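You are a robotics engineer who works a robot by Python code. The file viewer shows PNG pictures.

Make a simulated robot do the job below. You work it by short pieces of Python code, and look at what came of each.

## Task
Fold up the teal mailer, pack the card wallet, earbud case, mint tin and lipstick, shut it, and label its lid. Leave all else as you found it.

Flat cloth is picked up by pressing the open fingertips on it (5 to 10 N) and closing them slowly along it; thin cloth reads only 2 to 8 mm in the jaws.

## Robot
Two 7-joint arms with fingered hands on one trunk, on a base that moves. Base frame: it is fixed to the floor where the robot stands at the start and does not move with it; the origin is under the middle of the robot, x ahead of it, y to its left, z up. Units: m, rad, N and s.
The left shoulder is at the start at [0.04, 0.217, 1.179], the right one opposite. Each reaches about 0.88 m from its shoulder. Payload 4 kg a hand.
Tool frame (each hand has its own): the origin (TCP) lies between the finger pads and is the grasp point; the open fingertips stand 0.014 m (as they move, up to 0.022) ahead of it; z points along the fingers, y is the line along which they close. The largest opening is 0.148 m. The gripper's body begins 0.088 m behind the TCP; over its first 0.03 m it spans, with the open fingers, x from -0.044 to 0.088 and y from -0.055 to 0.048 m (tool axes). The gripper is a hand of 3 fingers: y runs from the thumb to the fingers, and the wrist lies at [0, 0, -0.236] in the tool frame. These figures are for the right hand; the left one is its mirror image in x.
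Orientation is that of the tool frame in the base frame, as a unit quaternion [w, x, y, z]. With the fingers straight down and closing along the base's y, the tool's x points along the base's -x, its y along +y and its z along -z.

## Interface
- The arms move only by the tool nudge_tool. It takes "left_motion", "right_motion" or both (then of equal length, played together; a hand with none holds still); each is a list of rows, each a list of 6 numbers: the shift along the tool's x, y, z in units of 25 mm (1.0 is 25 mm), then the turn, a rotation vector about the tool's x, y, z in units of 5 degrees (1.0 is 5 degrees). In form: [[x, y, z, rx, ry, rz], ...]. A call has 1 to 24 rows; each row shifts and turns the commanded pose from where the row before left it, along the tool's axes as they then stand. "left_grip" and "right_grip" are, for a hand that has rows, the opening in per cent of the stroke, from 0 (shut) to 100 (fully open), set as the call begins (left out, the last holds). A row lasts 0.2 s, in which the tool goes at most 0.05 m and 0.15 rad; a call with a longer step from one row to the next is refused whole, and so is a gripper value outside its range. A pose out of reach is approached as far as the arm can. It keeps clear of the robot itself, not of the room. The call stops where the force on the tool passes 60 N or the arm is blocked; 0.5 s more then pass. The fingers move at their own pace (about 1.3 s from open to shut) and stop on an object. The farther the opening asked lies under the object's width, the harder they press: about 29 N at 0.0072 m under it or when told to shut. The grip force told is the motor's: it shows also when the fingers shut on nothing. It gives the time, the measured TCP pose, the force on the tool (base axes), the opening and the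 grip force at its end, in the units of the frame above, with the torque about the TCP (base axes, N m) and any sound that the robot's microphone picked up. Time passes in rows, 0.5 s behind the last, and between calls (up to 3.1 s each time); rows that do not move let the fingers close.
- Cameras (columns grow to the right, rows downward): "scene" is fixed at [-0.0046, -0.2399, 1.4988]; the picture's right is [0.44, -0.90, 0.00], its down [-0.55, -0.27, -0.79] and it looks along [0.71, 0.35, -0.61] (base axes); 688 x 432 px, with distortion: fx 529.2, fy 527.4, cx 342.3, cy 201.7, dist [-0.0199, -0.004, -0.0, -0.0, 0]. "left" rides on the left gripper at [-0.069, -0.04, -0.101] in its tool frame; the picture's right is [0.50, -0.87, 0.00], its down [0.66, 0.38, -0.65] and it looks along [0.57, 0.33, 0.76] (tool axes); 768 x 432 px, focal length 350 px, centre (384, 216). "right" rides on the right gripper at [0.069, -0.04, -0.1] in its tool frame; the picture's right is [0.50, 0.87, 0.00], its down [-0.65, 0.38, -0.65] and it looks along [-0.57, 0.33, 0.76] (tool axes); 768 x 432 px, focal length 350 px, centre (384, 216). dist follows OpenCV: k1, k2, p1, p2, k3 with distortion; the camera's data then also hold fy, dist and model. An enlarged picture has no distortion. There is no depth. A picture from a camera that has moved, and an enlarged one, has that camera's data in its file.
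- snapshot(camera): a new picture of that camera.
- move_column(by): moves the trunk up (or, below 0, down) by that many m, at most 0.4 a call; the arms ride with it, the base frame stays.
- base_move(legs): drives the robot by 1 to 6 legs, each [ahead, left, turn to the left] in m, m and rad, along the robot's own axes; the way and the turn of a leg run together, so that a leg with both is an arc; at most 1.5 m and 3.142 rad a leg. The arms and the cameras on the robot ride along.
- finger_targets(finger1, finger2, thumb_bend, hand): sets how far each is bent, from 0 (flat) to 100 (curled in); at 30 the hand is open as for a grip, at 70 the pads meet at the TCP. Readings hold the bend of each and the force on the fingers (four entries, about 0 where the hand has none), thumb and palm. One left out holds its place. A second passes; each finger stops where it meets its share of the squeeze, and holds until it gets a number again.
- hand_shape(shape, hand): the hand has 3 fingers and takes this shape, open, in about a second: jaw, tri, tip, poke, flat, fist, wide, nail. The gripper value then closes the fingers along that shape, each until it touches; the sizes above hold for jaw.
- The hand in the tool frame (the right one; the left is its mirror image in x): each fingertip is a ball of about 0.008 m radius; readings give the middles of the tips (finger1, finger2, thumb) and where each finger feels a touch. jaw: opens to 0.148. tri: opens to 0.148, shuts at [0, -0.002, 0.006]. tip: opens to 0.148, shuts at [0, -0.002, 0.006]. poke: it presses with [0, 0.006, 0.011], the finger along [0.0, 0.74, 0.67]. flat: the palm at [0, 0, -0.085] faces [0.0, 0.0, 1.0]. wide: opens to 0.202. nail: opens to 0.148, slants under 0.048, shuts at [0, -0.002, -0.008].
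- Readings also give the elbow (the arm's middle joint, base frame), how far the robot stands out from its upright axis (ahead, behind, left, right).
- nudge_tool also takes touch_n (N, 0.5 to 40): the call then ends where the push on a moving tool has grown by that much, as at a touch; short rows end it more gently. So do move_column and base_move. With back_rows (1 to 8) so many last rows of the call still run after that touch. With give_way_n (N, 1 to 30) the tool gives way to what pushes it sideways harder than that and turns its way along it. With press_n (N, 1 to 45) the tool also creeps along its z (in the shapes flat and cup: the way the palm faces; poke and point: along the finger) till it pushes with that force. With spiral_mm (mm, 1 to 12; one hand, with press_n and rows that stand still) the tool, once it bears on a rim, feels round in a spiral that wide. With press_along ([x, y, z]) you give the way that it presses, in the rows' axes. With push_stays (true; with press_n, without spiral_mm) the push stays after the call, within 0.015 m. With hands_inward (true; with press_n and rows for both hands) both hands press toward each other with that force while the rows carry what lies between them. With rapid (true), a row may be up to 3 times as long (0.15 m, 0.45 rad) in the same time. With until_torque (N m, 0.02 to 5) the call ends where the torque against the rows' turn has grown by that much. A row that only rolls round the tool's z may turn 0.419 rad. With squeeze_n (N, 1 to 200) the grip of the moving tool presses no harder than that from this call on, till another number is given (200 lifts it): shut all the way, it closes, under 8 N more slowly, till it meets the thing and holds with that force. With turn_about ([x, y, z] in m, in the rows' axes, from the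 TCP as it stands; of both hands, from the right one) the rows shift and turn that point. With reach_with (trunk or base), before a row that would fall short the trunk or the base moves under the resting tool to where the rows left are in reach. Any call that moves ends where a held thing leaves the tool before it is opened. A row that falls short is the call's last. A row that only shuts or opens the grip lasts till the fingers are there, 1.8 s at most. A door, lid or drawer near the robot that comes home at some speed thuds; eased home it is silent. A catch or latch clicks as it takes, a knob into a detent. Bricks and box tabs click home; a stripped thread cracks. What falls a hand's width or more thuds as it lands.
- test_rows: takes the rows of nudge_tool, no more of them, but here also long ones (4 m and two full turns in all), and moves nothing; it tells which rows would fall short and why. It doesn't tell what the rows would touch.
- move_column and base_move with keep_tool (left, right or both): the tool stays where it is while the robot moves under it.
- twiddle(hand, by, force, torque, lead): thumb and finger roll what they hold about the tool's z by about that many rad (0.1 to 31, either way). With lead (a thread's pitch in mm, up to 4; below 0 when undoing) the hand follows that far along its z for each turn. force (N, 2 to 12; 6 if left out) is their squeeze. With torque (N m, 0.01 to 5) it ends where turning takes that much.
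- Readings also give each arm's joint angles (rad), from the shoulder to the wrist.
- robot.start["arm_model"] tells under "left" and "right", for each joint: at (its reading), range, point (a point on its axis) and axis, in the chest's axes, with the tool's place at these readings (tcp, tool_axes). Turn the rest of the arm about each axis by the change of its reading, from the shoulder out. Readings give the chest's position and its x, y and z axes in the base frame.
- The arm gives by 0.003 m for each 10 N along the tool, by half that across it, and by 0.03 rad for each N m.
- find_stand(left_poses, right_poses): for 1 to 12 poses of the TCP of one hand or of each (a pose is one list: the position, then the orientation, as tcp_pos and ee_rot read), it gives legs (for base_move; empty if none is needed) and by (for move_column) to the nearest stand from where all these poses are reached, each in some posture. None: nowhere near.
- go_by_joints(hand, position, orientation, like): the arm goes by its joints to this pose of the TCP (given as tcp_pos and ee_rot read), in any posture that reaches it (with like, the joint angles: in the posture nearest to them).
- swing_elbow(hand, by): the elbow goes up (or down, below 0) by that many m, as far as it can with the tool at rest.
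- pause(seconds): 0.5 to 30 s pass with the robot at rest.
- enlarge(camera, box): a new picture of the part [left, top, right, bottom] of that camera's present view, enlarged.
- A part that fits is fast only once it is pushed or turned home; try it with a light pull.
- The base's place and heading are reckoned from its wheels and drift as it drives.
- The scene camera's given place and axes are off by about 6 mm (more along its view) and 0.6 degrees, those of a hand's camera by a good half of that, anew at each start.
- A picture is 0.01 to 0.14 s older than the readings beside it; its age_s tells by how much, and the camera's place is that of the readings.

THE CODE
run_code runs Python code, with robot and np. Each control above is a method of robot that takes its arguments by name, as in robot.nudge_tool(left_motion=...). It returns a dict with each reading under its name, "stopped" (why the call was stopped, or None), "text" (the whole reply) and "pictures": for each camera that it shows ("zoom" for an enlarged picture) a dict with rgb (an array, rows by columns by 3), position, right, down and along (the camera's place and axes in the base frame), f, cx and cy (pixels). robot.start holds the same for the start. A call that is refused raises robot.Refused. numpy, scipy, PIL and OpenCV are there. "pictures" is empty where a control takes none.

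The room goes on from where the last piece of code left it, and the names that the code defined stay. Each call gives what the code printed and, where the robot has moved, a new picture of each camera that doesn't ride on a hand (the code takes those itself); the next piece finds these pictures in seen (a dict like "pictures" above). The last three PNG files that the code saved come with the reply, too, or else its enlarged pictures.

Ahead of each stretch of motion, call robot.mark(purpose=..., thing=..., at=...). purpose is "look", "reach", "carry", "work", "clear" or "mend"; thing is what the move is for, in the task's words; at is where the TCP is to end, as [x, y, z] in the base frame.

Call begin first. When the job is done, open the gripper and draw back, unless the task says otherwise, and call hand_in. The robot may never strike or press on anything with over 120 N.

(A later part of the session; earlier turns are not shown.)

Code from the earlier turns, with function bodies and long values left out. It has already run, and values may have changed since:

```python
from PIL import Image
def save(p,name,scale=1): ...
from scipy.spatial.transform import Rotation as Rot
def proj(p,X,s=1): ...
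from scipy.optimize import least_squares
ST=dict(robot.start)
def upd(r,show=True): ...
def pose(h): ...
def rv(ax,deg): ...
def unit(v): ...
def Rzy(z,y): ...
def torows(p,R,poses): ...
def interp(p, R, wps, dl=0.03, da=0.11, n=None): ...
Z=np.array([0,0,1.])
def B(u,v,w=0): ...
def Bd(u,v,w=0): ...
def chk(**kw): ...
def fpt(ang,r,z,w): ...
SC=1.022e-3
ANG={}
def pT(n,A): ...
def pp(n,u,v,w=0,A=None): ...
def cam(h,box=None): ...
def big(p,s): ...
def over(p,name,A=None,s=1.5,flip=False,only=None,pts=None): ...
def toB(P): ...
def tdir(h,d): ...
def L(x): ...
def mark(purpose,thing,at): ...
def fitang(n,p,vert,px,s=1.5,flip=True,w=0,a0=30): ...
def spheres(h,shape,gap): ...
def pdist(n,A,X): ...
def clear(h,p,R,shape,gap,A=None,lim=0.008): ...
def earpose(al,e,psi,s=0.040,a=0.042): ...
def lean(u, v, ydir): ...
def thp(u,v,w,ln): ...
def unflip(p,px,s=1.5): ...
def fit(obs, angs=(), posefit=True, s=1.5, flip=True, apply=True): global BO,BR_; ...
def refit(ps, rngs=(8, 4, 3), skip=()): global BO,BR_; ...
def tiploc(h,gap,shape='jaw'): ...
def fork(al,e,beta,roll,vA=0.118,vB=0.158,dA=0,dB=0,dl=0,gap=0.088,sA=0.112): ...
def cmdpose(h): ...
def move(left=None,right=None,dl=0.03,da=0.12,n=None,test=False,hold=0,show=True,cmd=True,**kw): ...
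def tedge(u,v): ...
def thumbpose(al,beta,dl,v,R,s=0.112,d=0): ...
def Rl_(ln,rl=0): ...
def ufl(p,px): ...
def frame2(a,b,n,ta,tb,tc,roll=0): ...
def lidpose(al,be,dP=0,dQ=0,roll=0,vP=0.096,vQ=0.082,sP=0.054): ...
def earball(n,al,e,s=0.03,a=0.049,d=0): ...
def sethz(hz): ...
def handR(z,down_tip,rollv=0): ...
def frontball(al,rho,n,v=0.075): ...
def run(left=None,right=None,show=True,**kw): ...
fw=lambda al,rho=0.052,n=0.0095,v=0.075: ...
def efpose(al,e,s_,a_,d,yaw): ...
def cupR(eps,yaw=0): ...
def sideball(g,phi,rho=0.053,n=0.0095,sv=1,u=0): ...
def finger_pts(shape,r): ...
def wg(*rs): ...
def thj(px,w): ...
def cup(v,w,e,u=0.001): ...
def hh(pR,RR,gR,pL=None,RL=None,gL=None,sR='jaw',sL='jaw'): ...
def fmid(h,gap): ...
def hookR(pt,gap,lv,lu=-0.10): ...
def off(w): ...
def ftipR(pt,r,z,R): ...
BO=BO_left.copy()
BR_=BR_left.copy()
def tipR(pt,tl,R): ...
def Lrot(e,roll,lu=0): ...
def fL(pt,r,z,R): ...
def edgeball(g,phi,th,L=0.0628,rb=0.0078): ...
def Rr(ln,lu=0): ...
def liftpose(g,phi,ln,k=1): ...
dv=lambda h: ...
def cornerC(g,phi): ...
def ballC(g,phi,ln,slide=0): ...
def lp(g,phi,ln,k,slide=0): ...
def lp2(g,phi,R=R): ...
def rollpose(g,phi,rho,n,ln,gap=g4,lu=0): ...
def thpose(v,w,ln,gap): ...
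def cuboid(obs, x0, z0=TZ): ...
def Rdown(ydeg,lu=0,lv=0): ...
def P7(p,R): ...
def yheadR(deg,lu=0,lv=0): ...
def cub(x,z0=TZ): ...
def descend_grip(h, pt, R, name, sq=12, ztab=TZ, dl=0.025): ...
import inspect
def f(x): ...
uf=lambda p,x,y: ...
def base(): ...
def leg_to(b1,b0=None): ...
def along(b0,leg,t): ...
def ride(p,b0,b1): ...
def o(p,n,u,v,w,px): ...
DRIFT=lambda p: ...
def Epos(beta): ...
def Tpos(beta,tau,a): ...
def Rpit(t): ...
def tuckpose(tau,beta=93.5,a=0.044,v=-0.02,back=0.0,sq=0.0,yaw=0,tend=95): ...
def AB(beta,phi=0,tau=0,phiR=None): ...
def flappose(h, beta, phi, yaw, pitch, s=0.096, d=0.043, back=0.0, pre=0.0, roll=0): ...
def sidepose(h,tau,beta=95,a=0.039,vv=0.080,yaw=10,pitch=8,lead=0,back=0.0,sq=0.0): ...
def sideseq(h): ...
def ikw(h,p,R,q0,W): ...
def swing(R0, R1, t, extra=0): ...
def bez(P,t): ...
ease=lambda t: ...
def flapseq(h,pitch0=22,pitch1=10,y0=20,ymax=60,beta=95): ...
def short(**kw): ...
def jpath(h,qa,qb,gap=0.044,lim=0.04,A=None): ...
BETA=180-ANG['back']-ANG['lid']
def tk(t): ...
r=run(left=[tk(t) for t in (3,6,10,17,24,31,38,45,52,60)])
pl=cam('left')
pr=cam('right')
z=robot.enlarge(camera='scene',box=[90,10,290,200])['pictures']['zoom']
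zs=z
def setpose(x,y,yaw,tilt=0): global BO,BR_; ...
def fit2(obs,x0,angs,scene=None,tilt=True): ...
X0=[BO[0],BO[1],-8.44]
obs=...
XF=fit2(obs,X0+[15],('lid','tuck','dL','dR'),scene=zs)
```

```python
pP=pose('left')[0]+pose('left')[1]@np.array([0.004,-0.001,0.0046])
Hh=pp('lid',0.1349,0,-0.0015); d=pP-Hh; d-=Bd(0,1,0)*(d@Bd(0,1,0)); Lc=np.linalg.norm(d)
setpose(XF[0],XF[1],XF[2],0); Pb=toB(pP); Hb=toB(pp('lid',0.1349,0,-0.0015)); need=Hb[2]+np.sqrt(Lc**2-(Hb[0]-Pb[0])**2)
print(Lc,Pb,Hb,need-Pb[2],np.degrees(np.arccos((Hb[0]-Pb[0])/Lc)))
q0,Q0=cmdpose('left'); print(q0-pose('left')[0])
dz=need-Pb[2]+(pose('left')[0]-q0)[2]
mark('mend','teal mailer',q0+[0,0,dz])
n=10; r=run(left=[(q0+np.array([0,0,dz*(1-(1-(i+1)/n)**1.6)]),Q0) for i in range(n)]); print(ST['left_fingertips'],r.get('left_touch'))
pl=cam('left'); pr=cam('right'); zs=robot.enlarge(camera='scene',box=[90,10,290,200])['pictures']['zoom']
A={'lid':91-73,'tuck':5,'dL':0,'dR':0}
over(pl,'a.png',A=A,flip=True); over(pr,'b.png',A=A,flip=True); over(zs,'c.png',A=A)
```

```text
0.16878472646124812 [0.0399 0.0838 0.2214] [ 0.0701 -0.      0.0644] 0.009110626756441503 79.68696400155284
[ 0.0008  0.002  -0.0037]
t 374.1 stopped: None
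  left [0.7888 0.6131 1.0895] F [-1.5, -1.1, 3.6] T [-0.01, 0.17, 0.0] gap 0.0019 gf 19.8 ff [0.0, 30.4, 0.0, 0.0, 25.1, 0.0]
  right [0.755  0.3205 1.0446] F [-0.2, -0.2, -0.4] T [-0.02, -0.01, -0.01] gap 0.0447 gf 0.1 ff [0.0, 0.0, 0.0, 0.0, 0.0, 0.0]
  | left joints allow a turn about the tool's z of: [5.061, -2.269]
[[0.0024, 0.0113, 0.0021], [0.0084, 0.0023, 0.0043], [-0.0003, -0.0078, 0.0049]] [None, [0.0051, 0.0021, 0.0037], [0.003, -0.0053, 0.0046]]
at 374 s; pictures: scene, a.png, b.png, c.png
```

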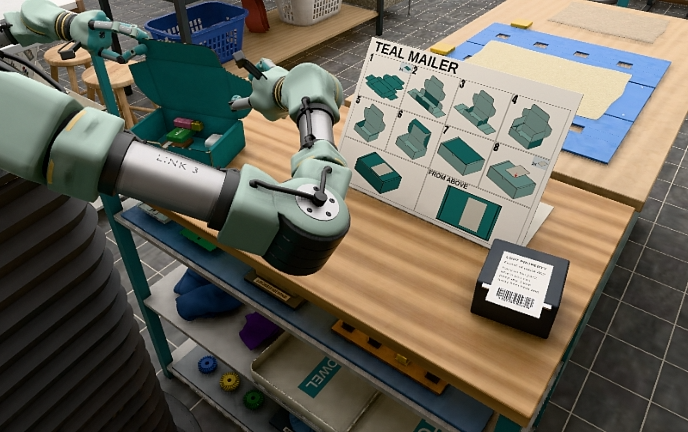

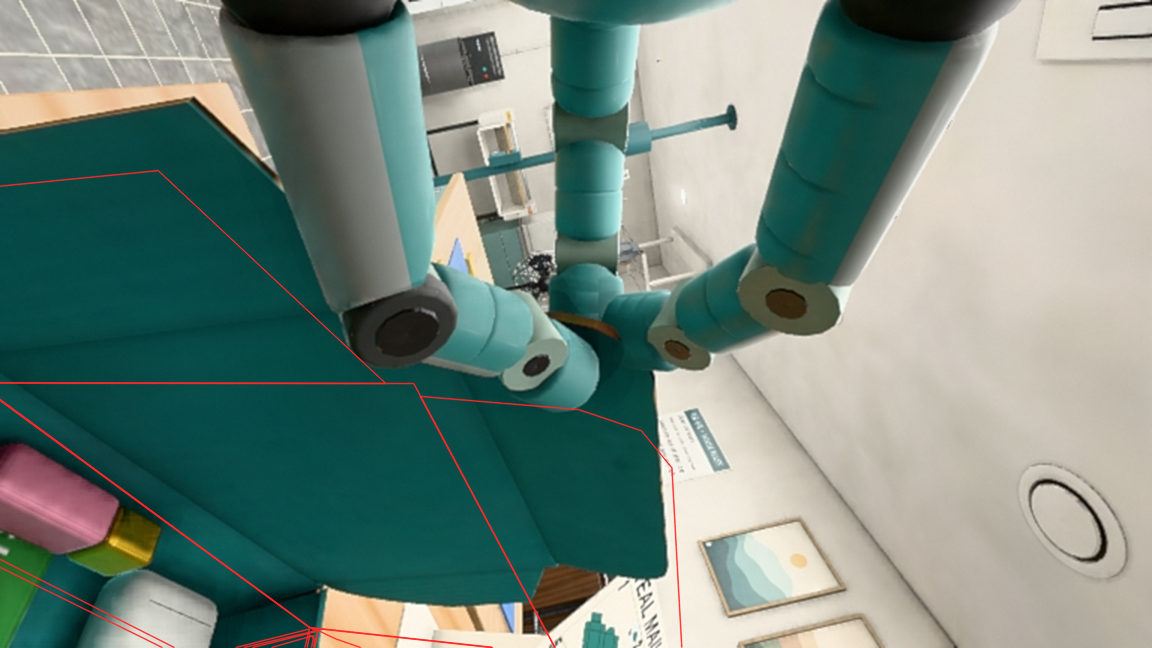

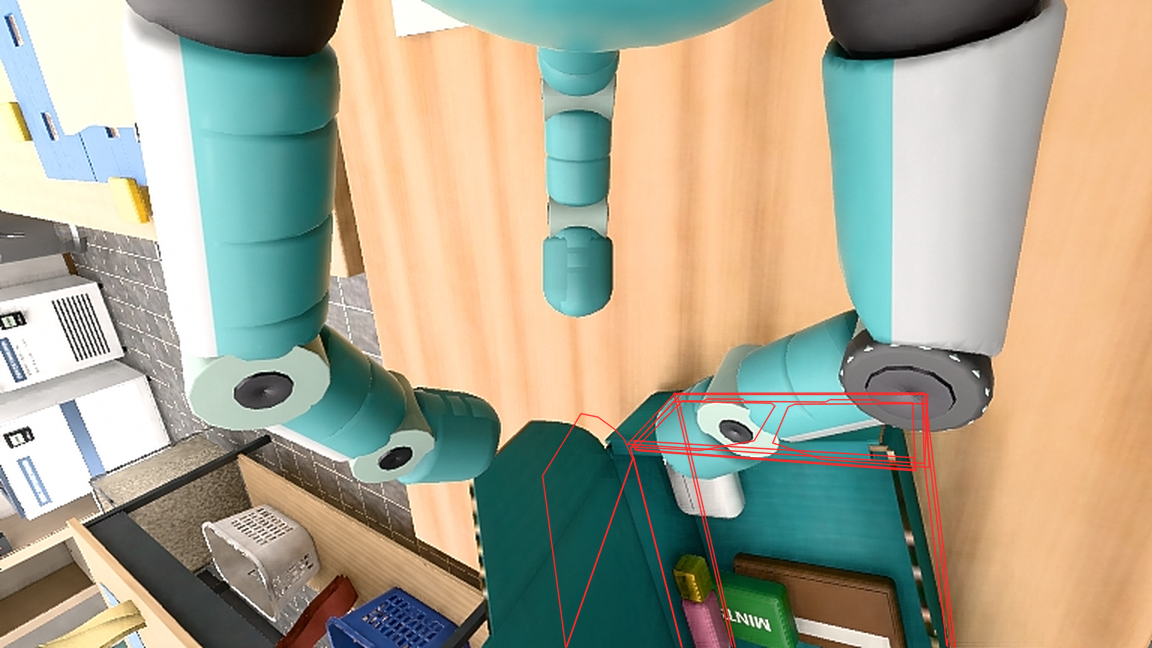

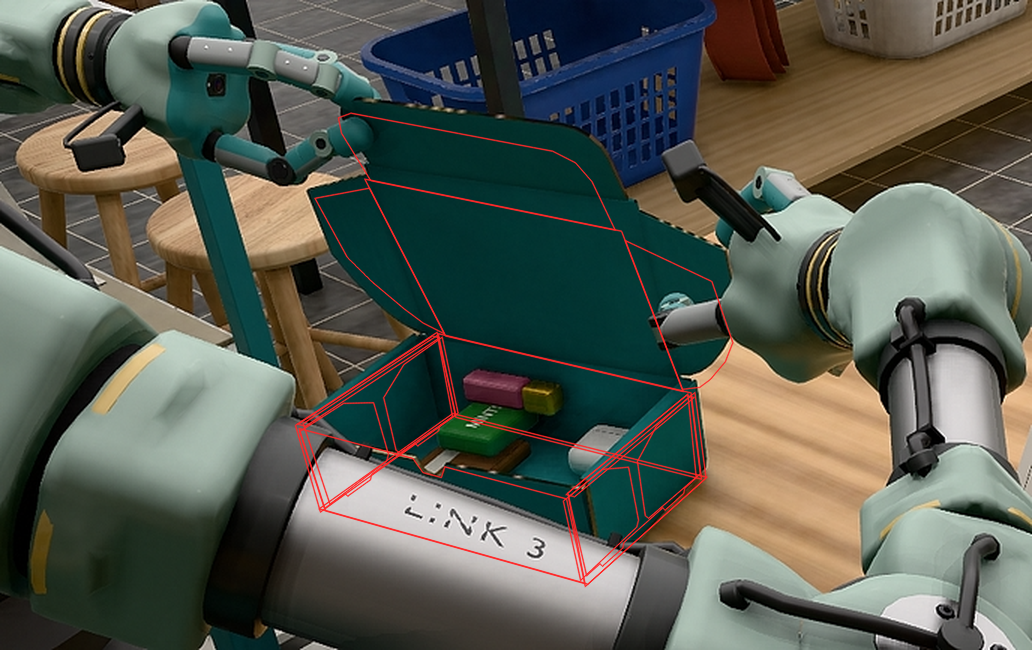

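```python
obs=[o(pr,'oR',0.07,-0.1727,-0.003,(606,443)),o(pr,'oR',0.07,-0.1068,-0.003,(662,392)),o(pr,'oR',-0.07,-0.1727,-0.003,(873,446)),o(pr,'dR',0.1932,-0.1523,-0.0015,(532,421)),
o(pl,'dL',0.2432,0.1523,-0.0015,(193,98)),o(pl,'lid',0.1349,-0.0971,0,(323,588)),o(pl,'lid',0.2698,-0.0971,0,(543,567)),o(pl,'dR',0.2432,-0.1523,0,(528,598)),o(pl,'tuck',0.3281,-0.0736,-0.0015,(667,556)),
o(zs,'oR',0.07,-0.1068,-0.003,(707,470)),o(zs,'oR',0.07,-0.1727,-0.003,(697,380)),o(zs,'oR',-0.07,-0.1727,-0.003,(588,478)),o(zs,'front',-0.1329,0.0123,-0.0015,(415,455)),o(zs,'dL',0.2432,0.1523,0,(309,190)),o(zs,'lid',0.2698,-0.0971,0,(636,201))]
ANG['dL']=ANG['dR']=0
XF=fit2(obs,list(XF[:3])+[3],('lid','tuck'),scene=zs)
over(pl,'a.png',flip=True); over(pr,'b.png',flip=True)
z=cam('right',[130,0,400,160]); Image.fromarray(big(z,1.3)[::-1,::-1]).save('c.png')
```

```text
[ 0.7636  0.5246  6.9696  1.8232 -7.968   3.593 ] {'lid': np.float64(9.9), 'tuck': np.float64(10.4)} beta 81.1 [  2.  -6.   7.  -8.   1.  -4.   5.  -7.  -3.  -5.  14.  -2. -13.   1.   1.  -4.  -1.  -0.  -2.  -1.  -2.   2.  -2.   3.   0.  -2.   3.  -2.   3.  -0.]
at 374 s; pictures: a.png, b.png, c.png
```

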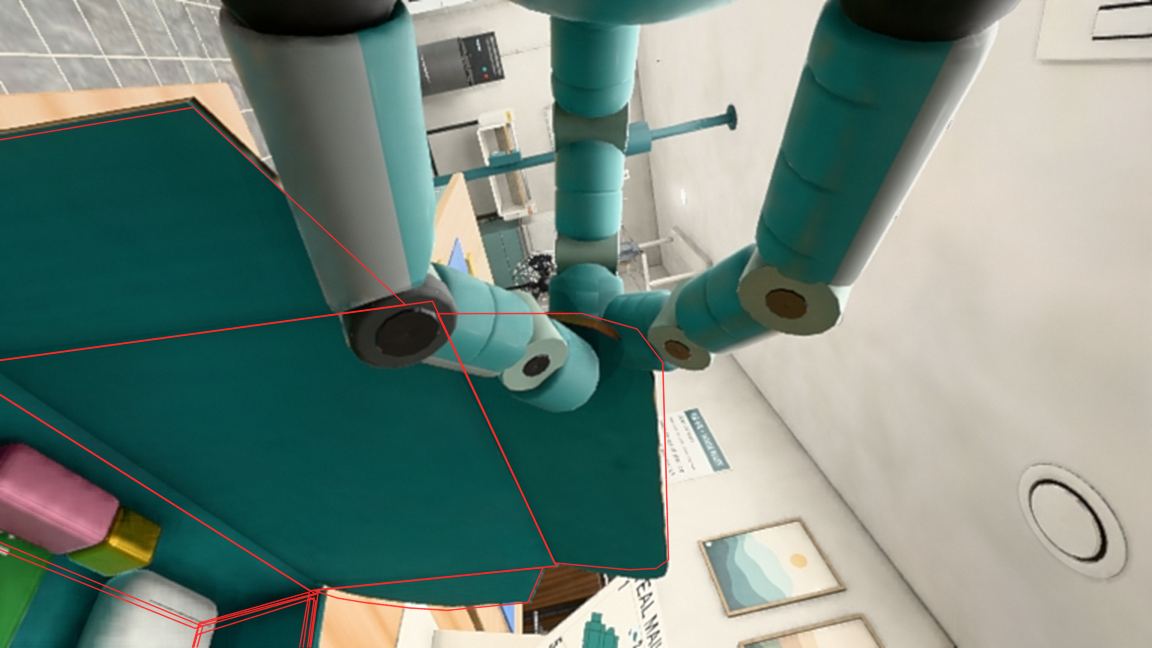

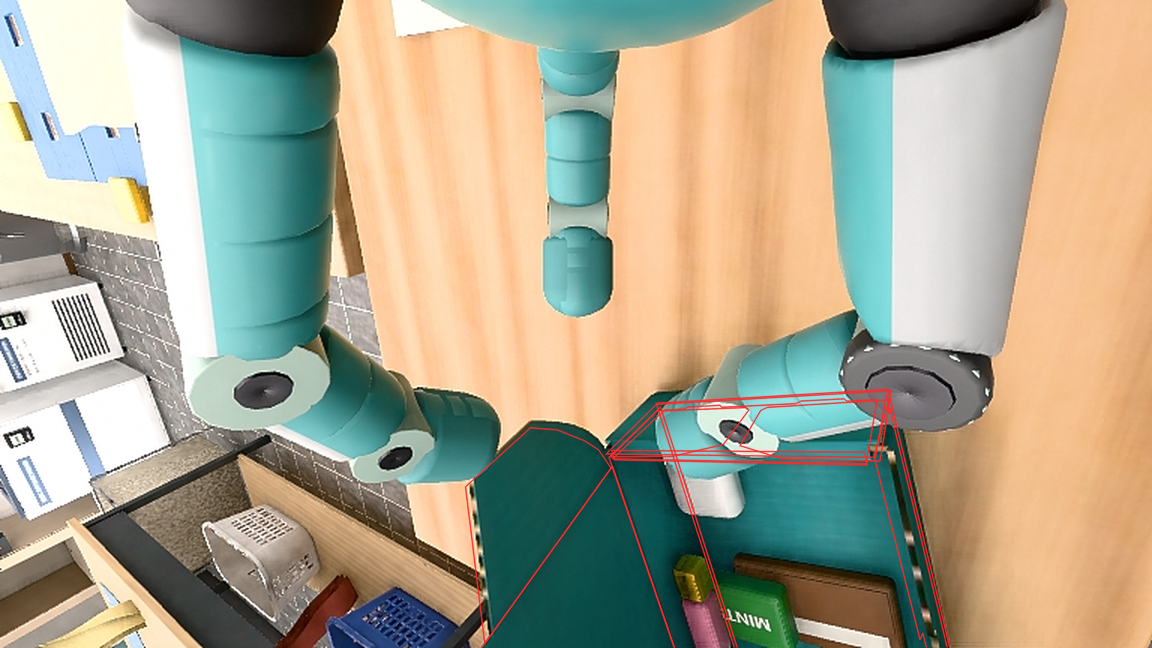

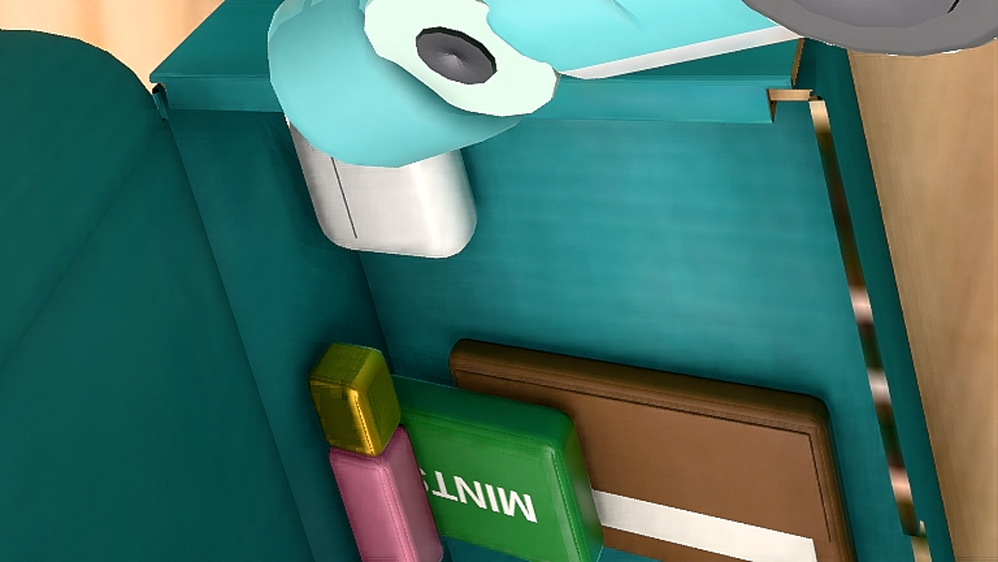

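```python
setpose(XF[0],XF[1],XF[2],0); ANG['lid']=ANG['lid']-1.0
y_,p_=np.radians([35,28]); zh=Bd(np.sin(y_)*np.cos(p_),np.cos(y_)*np.cos(p_),-np.sin(p_)); RHo=Rzy(zh,Bd(np.cos(y_),-np.sin(y_),0))
tip,D,M,Bs=finger_pts('jaw',0.0075); cl=fpt(150,*(tip+(D-tip)*0.45),0)
pHo=B(-0.022,-0.106,0.0675+0.0085)-RHo@cl; print(toB(pHo),[toB(pHo+RHo@fpt(150,*x,0)) for x in(tip,D,M)],clear('right',pHo,RHo,'jaw',0.0,lim=0.015))
p0,R0=cmdpose('right'); print(toB(p0),np.degrees(Rot.from_matrix(R0.T@RHo).as_rotvec()))
wps=[(pHo+[0,0,0.035]-0.02*zh,RHo),(pHo+[0,0,0.008],RHo)]
ps_=interp(p0,R0,wps,dl=0.018)
for p,R in ps_: print(toB(p),clear('right',p,R,'jaw',0.02,lim=0.012))
chk(right_motion=torows(p0,R0,ps_))
```

```text
[-0.0225 -0.0946  0.0848] [array([-0.0182, -0.095 ,  0.0763]), array([-0.0267, -0.1195,  0.0757]), array([-0.0369, -0.1511,  0.0734])] ['efR/f2.tip 8', 'oR/f2.tip 2', 'sR/f2.tip 1', 'iR/f2.tip 3']
[-0.0329 -0.2015  0.1905] [ 2.3188 -5.6905  4.8174]
[-0.0328 -0.1875  0.1812] []
[-0.0328 -0.1735  0.1719] []
[-0.0328 -0.1595  0.1626] []
[-0.0327 -0.1455  0.1533] []
[-0.0327 -0.1315  0.144 ] []
[-0.0327 -0.1175  0.1347] []
[-0.0309 -0.1067  0.1231] []
[-0.0267 -0.1007  0.1079] []
[-0.0225 -0.0946  0.0928] ['efR/f2.tip 11', 'oR/f2.tip 3', 'sR/f2.tip 2', 'iR/f2.tip0 3']
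TEST: every row is in reach
right fingertips at the last pose, as now bent (base frame): [[0.775, 0.437, 0.968], [0.763, 0.416, 0.922], [0.729, 0.448, 0.945]]
at 374 s; pictures: scene
```

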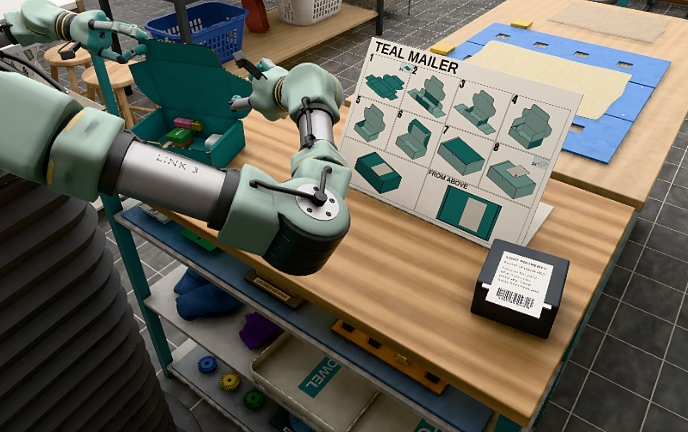

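```python
mark('work','teal mailer',pHo)
r=run(right=ps_,right_grip=0,squeeze_n=12,show=False); print(r['stopped'],toB(pose('right')[0]),ST['right_contact_force'])
assert not r['stopped']
r=upd(robot.nudge_tool(right_motion=[[0.0]*6]*5,press_n=14,press_along=[float(x) for x in pose('right')[1].T@(-Z)],push_stays=True))
print(toB(pose('right')[0]),r.get('right_touch'),ST['right_fingertips'],ST['left_fingertips'])
pl=cam('left'); pr=cam('right'); zs=robot.enlarge(camera='scene',box=[90,10,290,200])['pictures']['zoom']
over(pl,'a.png',flip=True); over(pr,'b.png',flip=True); over(zs,'c.png')
```

```text
None [-0.0215 -0.0944  0.093 ] [0.6, -0.6, -1.3]
t 378.2 stopped: None
  left [0.7886 0.6137 1.0915] F [-0.4, -1.9, 1.5] T [-0.04, 0.16, -0.03] gap 0.0016 gf 19.8 ff [0.1, 31.2, 0.0, 0.1, 24.0, 0.1]
  right [0.754  0.4271 0.9354] F [-4.3, -1.5, 13.8] T [-0.18, 0.0, -0.06] gap 0.0 gf 12.1 ff [0.1, 34.0, 0.0, 0.0, 0.1, 0.1]
  | right joints allow a turn about the tool's z of: [1.92, -4.189]
[-0.0213 -0.0956  0.0809] [None, [-0.0079, 0.004, 0.0045], None] [[0.0072, 0.0032, 0.0062], [-0.004, 0.0043, 0.005], [-0.0003, -0.0052, 0.0057]] [[0.0024, 0.0113, 0.0021], [0.0064, 0.0022, 0.0051], [-0.0001, -0.0085, 0.0059]]
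at 378 s; pictures: scene, a.png, b.png, c.png
```

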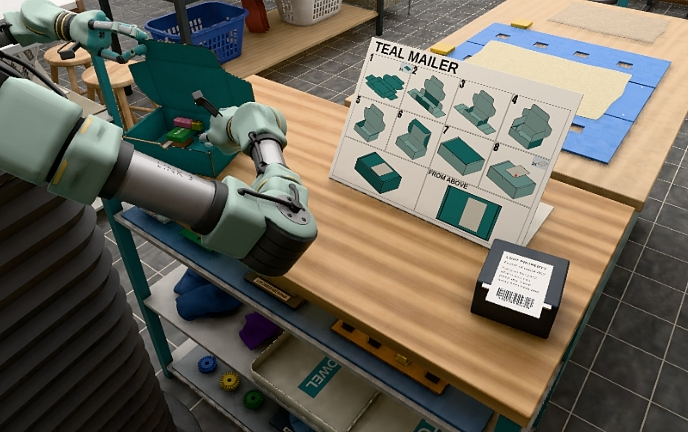

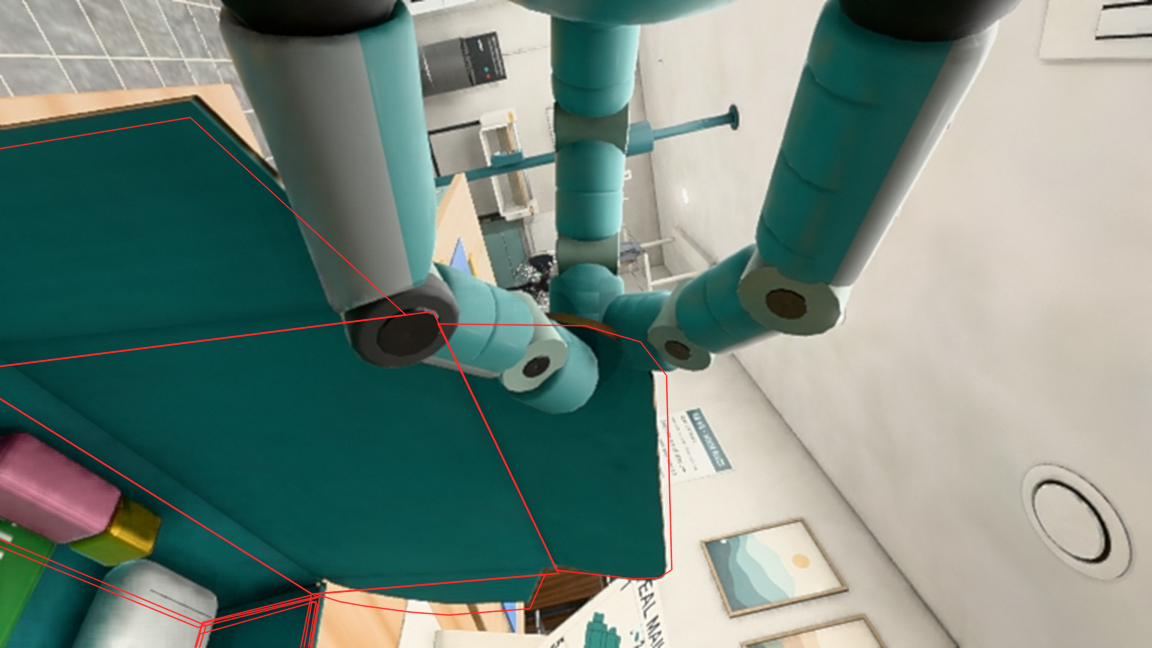

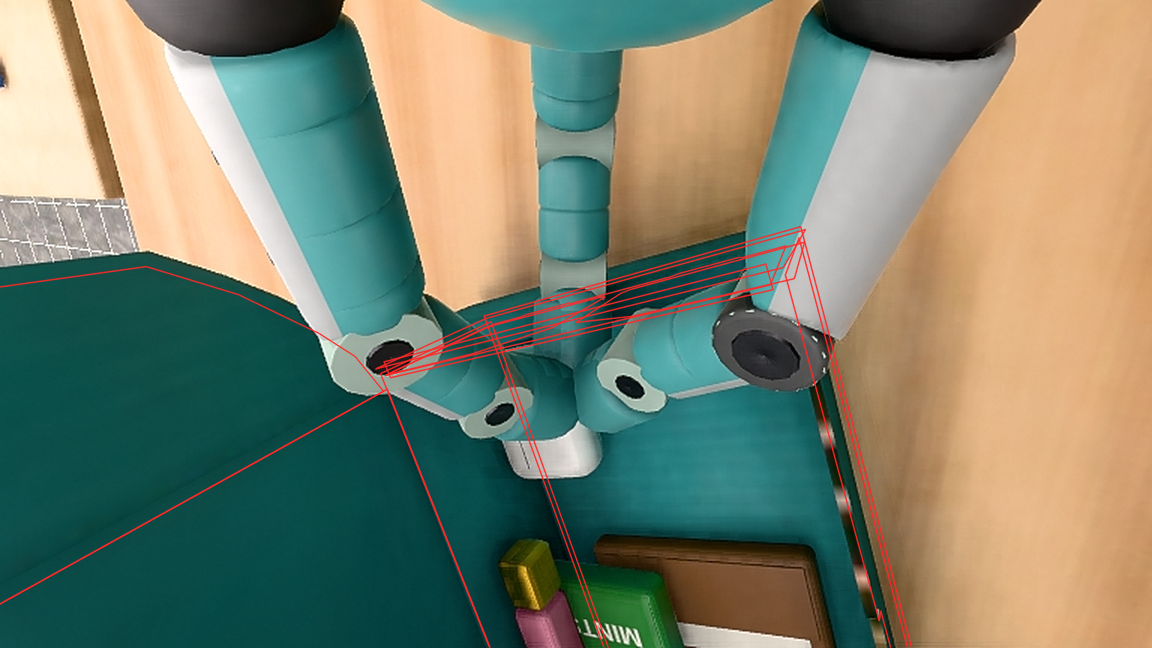

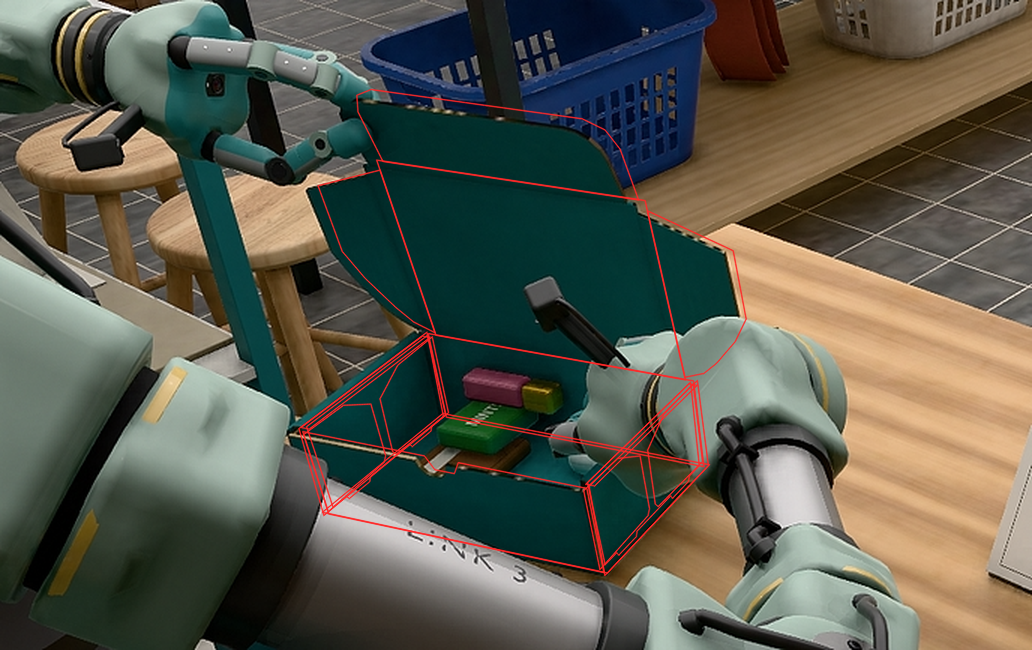

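```python
q0,Q0=cmdpose('left'); cL=np.array([0.004,-0.001,0.0046]); Pb0=toB(q0+Q0@cL)
yb=BR_.T@Q0[:,1]; zb=BR_.T@Q0[:,2]; g0=np.degrees(np.arctan2(yb[0],yb[2])); yaw0=np.degrees(np.arctan2(zb[0],-zb[1])); pit0=np.degrees(np.arcsin(-zb[2]))
print(Pb0,Tpos(82,10,0.034),g0,yaw0,pit0)
def Rside(g,yaw,pitch):
    y_,p_,g=np.radians([yaw,pitch,g]); z=Bd(np.sin(y_)*np.cos(p_),-np.cos(y_)*np.cos(p_),-np.sin(p_)); n=Bd(np.sin(g),0,np.cos(g)); return Rzy(z,n-z*(n@z))
print(np.degrees(Rot.from_matrix(Q0.T@Rside(g0,yaw0,pit0)).as_rotvec()))
off=Pb0[[0,2]]-Tpos(82,10,0.034)
def tk2(beta,tau,g,yaw,sq=0.003):
    T=Tpos(beta,tau,0.034); T=T+unit(np.array([0.069,0.0644])-T)*sq+off; R=Rside(g,yaw,pit0)
    return (B(T[0],Pb0[1],T[1])-R@cL,R)
n=10; S=[tk2(82+14*min(1,1.4*t),10+35*t**1.5,g0-14*t,yaw0,0.003*t) for t in np.arange(1,n+1)/n]
print([toB(p).round(4) for p,R in S])
mark('work','teal mailer',S[-1][0])
r=run(left=S,touch_n=30); print(ST['left_fingertips'],r.get('left_touch'))
pl=cam('left'); zs=robot.enlarge(camera='scene',box=[90,10,290,200])['pictures']['zoom']
A=AB(96,0,45); over(pl,'a.png',A=A,flip=True); over(zs,'c.png',A=A)
```

```text
[0.0414 0.0812 0.2306] [0.0397 0.2304] 20.342407841558813 3.733206022301682 7.734852274444587
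[-0.    -0.    -0.645]
[array([0.0428, 0.0852, 0.2339]), array([0.0473, 0.0852, 0.2339]), array([0.0515, 0.0852, 0.2336]), array([0.0554, 0.0852, 0.2331]), array([0.0591, 0.0852, 0.2324]), array([0.0626, 0.0852, 0.2313]), array([0.0659, 0.0852, 0.23  ]), array([0.0642, 0.0853, 0.2284]), array([0.0618, 0.0853, 0.2265]), array([0.0594, 0.0853, 0.2243])]
t 380.8 stopped: None
  left [0.8119 0.6159 1.0851] F [-0.9, -2.2, 9.7] T [-0.05, 0.03, 0.0] gap 0.0016 gf 20.0 ff [0.1, 39.0, 0.0, 0.0, 20.6, 0.0]
  right [0.754  0.4269 0.9354] F [-3.2, -1.4, 12.7] T [-0.18, -0.01, -0.01] gap 0.0 gf 12.4 ff [0.0, 32.9, 0.0, 0.1, 0.1, 0.1]
  | left joints allow a turn about the tool's z of: [4.712, -2.618]
[[0.0024, 0.0124, 0.0023], [0.0063, 0.0029, 0.0045], [-0.0002, -0.007, 0.0054]] [None, [0.0052, 0.0031, 0.0046], [0.0029, -0.0037, 0.0048]]
at 381 s; pictures: scene, a.png, c.png
```

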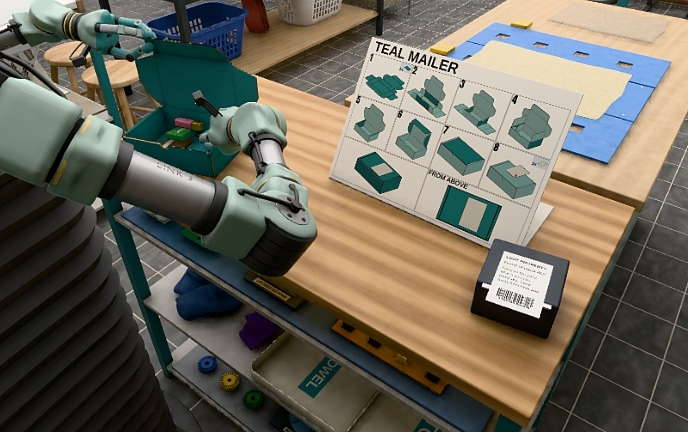

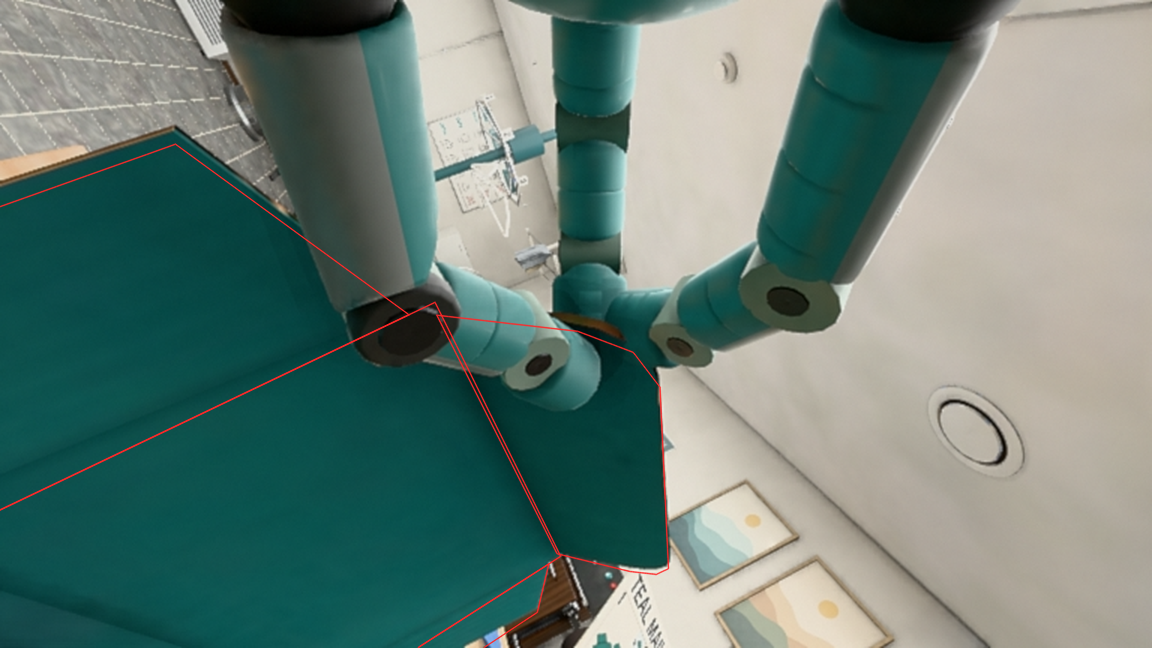

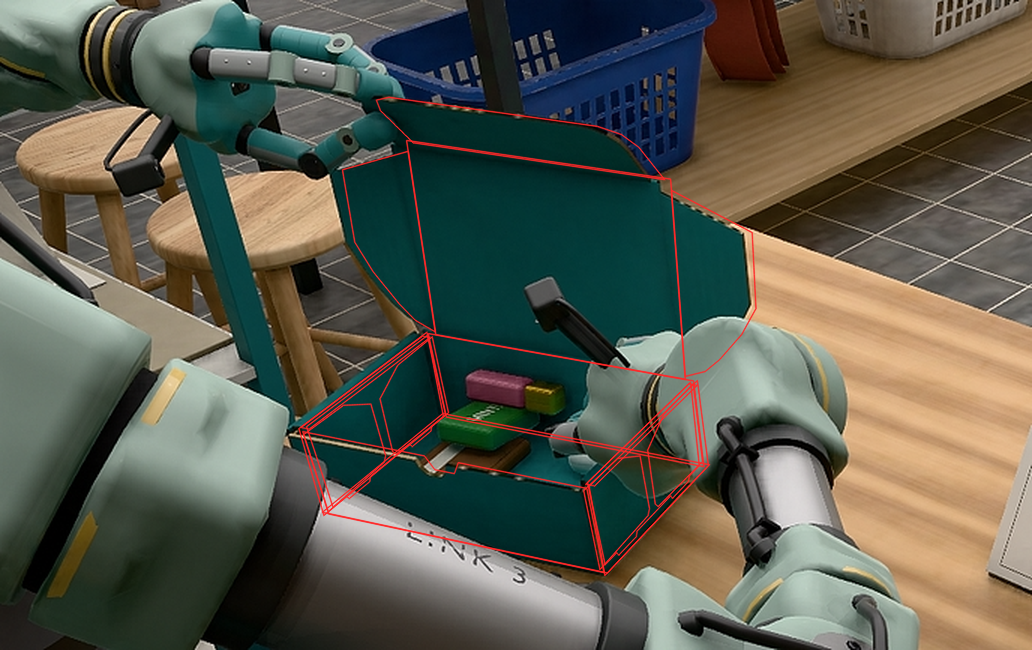

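```python
n=12; g1=g0-14
S=[tk2(96+2*t,45+87*t,g1+(-24-g1)*t,yaw0+(16-yaw0)*t**2,0.003-0.001*t) for t in np.arange(1,n+1)/n]
for (p,R),t in list(zip(S,np.arange(1,n+1)/n))[5::2]: print(toB(p),[c for c in clear('left',p,R,'jaw',0.002,A=AB(96+2*t,0,45+87*t),lim=0.012) if not c.startswith('tuck')])
chk(left_motion=torows(*cmdpose('left'),S))
mark('work','teal mailer',S[-1][0])
r=run(left=S,touch_n=25); print(ST['left_fingertips'],r.get('left_touch'))
pl=cam('left'); zs=robot.enlarge(camera='scene',box=[90,10,290,200])['pictures']['zoom']
A=AB(98,0,132); over(pl,'a.png',A=A,flip=True); over(zs,'c.png',A=A)
```

```text
[0.0492 0.0852 0.2021] []
[0.0496 0.085  0.1934] []
[0.0519 0.0848 0.185 ] []
[0.0562 0.0845 0.1772] ['dL/th.prox0 9']
TEST: every row is in reach
left fingertips at the last pose, as now bent (base frame): [[0.808, 0.611, 1.044], [0.816, 0.612, 1.037], [0.813, 0.613, 1.025]]
t 383.9 stopped: None
  left [0.8089 0.6156 1.0393] F [0.0, -1.9, 10.3] T [-0.21, -0.28, -0.15] gap 0.002 gf 19.9 ff [0.0, 51.0, 0.1, 0.0, 18.3, 0.0]
  right [0.754  0.427  0.9353] F [-2.1, -1.1, 13.2] T [-0.17, 0.0, -0.07] gap 0.0 gf 12.1 ff [0.0, 32.7, 0.0, 0.1, 0.0, 0.0]
  | left joints allow a turn about the tool's z of: [4.538, -3.491]
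[[0.0018, 0.0133, 0.0028], [0.0058, 0.0052, 0.0055], [0.0001, -0.0099, 0.0062]] [None, [0.0057, 0.0046, 0.0088], [0.0008, -0.0035, 0.005]]
at 384 s; pictures: scene, a.png, c.png
```

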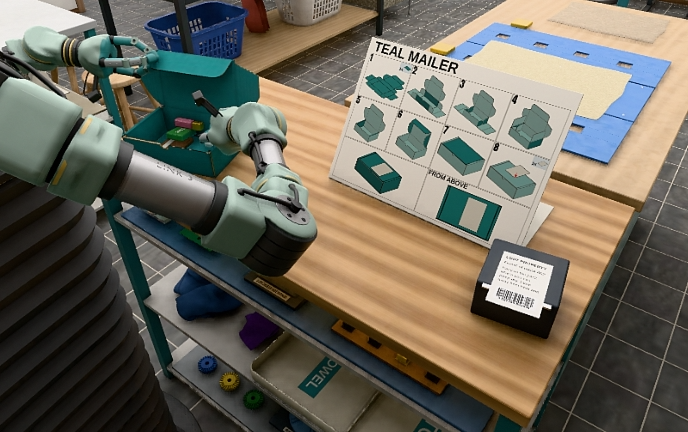

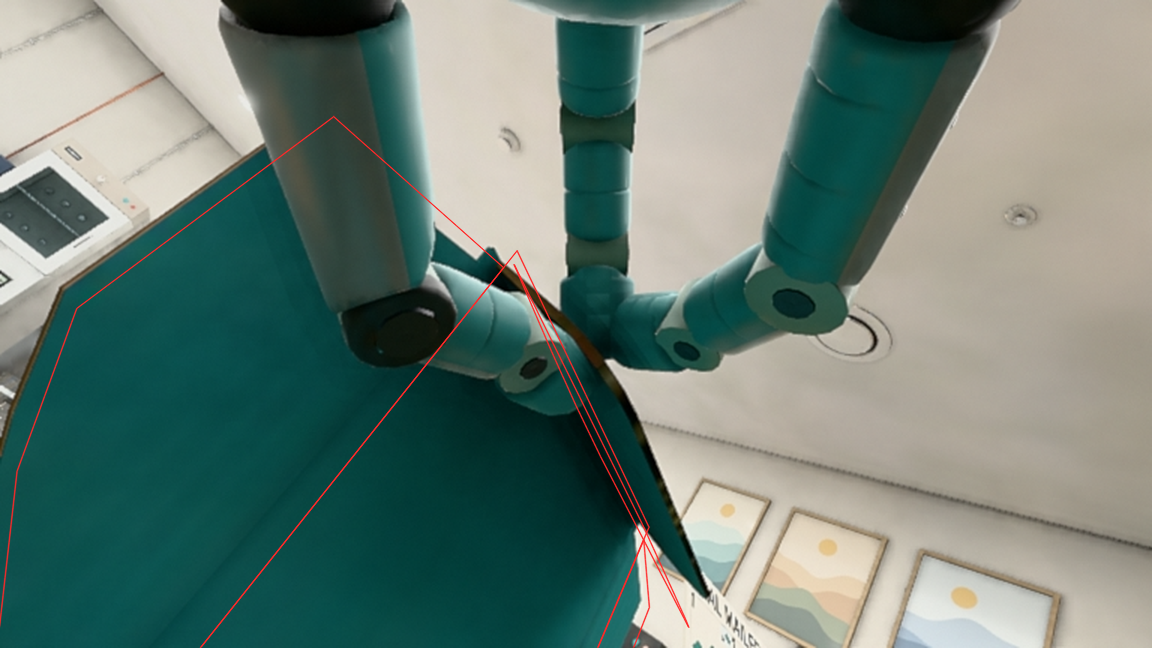

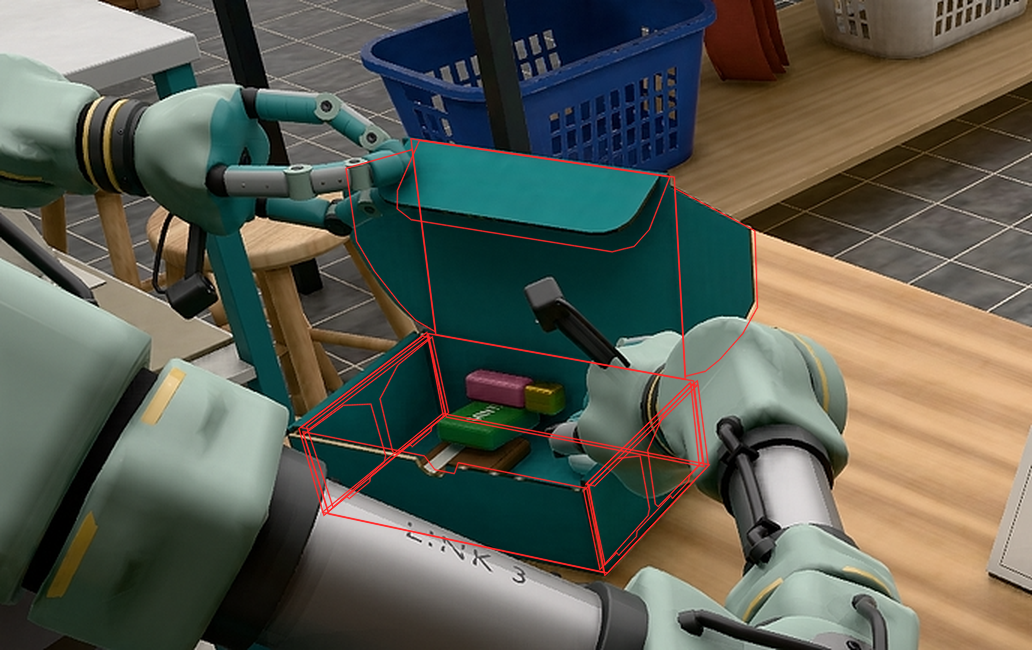

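```python
for s_ in (1.5,2,2.5):
    r=upd(robot.pause(seconds=s_),False); print(r['t'],r.get('left_mean force'),r['left_contact_force'],r['left_wrist_torque'])
obs=[o(pl,'dL',0.1932,0.1523,-0.0015,(61,288)),o(pl,'lid',0.2698,0.0971,-0.0015,(493,248)),o(pl,'lid',0.2698,-0.0971,0,(637,524)),o(pl,'tuck',0.3281,-0.0736,-0.0015,(706,592)),o(pl,'dR',0.2432,-0.1523,0,(641,600)),
o(zs,'oR',-0.07,-0.1727,-0.003,(587,488)),o(zs,'oR',-0.07,-0.1068,-0.003,(604,574)),o(zs,'front',-0.1329,0.0123,-0.0015,(416,458)),o(zs,'oL',-0.07,0.1727,-0.003,(288,433)),o(zs,'lid',0.2698,-0.0971,0,(670,177)),o(zs,'dR',0.2432,-0.1523,0,(751,229)),o(zs,'tuck',0.3281,-0.0736,-0.0015,(605,232)),
o(pr,'dR',0.1932,-0.1523,-0.0015,(148,252))][:-1]
ANG['lid']=-7; ANG['tuck']=120
XF=fit2(obs,list(XF[:3])+[0],('lid','tuck'),scene=zs,tilt=False)
pr=cam('right'); over(pl,'a.png',flip=True); over(pr,'b.png',flip=True)
```

```text
385.4 [-0.19, -1.76, 9.69] [0.8, -2.9, 9.2] [-0.23, -0.25, -0.11]
387.4 [0.14, -1.85, 9.69] [-0.1, -1.4, 8.6] [-0.16, -0.31, -0.14]
389.9 [0.05, -1.62, 9.37] [-0.6, -2.1, 9.9] [-0.2, -0.26, -0.17]
[ 0.7692  0.526   6.5798  0.     -7.8772  5.2017] {'lid': np.float64(-7.9), 'tuck': np.float64(116.6)} beta 98.9 [ 1. -4.  1.  3. -0.  3. -1. -2.  1. -1.  0. -0. -1.  2.  2. -1.  2. -4.  1.  1. -0.  2. -4.  1.]
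at 390 s; pictures: scene, a.png, b.png
```

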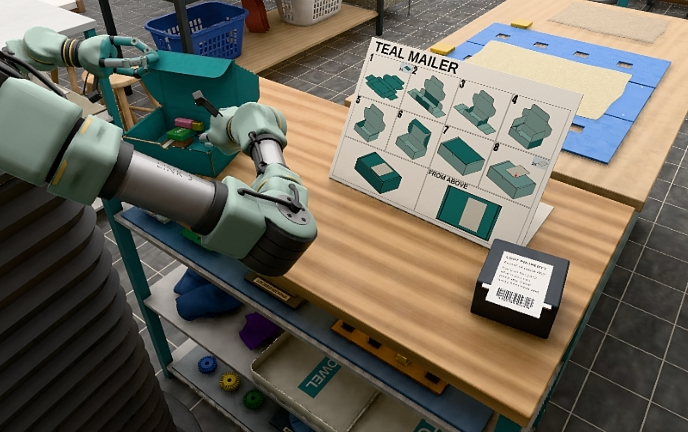

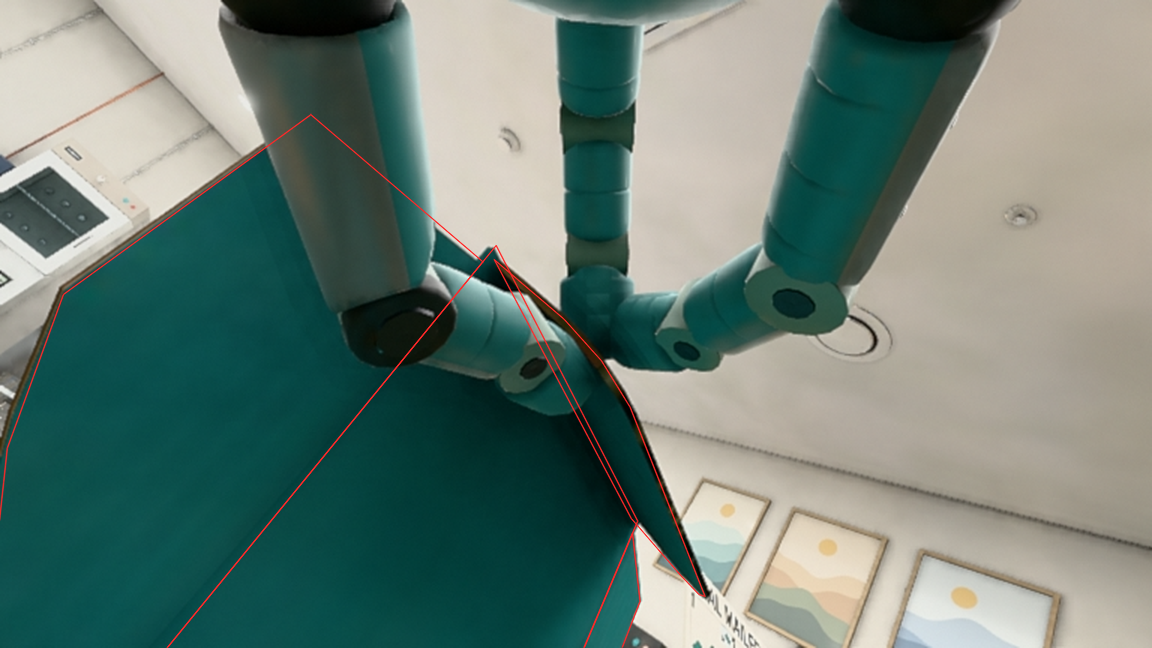

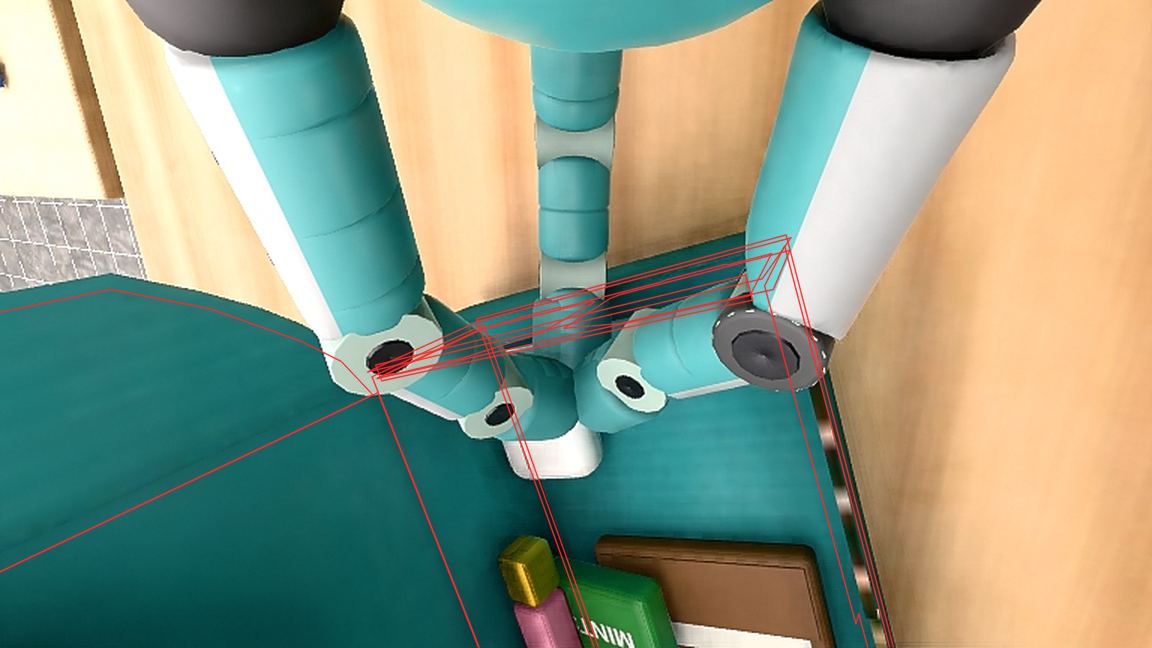

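```python
q0,Q0=cmdpose('left'); zL=Q0[:,2]
up=Bd(-0.35,0,0.94)
S=[(q0+up*0.003,Q0),(q0+up*0.006,Q0),(q0+up*0.010-zL*0.006,Q0),(q0+up*0.014-zL*0.02,Q0@rv([0,0,1],5)),(q0+up*0.016-zL*0.04,Q0@rv([0,0,1],12)),(q0+up*0.016-zL*0.065,Q0@rv([0,0,1],20))]
for p,R in S: print(toB(p),[c for c in clear('left',p,R,'jaw',0.036,lim=0.01) if not c.startswith('tuck')])
mark('clear','teal mailer',S[-1][0])
r=run(left=S,left_grip=18)
pl=cam('left'); zs=robot.enlarge(camera='scene',box=[90,10,290,200])['pictures']['zoom']
A=AB(92,0,70); over(pl,'a.png',A=A,flip=True); over(zs,'c.png',A=A)
```

```text
[0.0487 0.0846 0.1803] []
[0.0477 0.0846 0.1831] []
[0.0447 0.0903 0.1877] []
[0.0395 0.1037 0.1932] []
[0.0333 0.1227 0.1977] []
[0.0266 0.1466 0.2009] []
t 392.6 stopped: None
  left [0.7783 0.6739 1.0571] F [-0.3, -0.7, -1.5] T [0.02, 0.0, 0.05] gap 0.0357 gf 0.2 ff [0.0, 0.1, 0.1, 0.1, 0.1, 0.1]
  right [0.7541 0.4274 0.9351] F [-2.5, -1.4, 14.2] T [-0.16, 0.01, -0.05] gap 0.0 gf 12.1 ff [0.0, 34.0, 0.0, 0.0, 0.0, 0.1]
  | left joints allow a turn about the tool's z of: [4.014, -3.665]
at 393 s; pictures: scene, a.png, c.png
```

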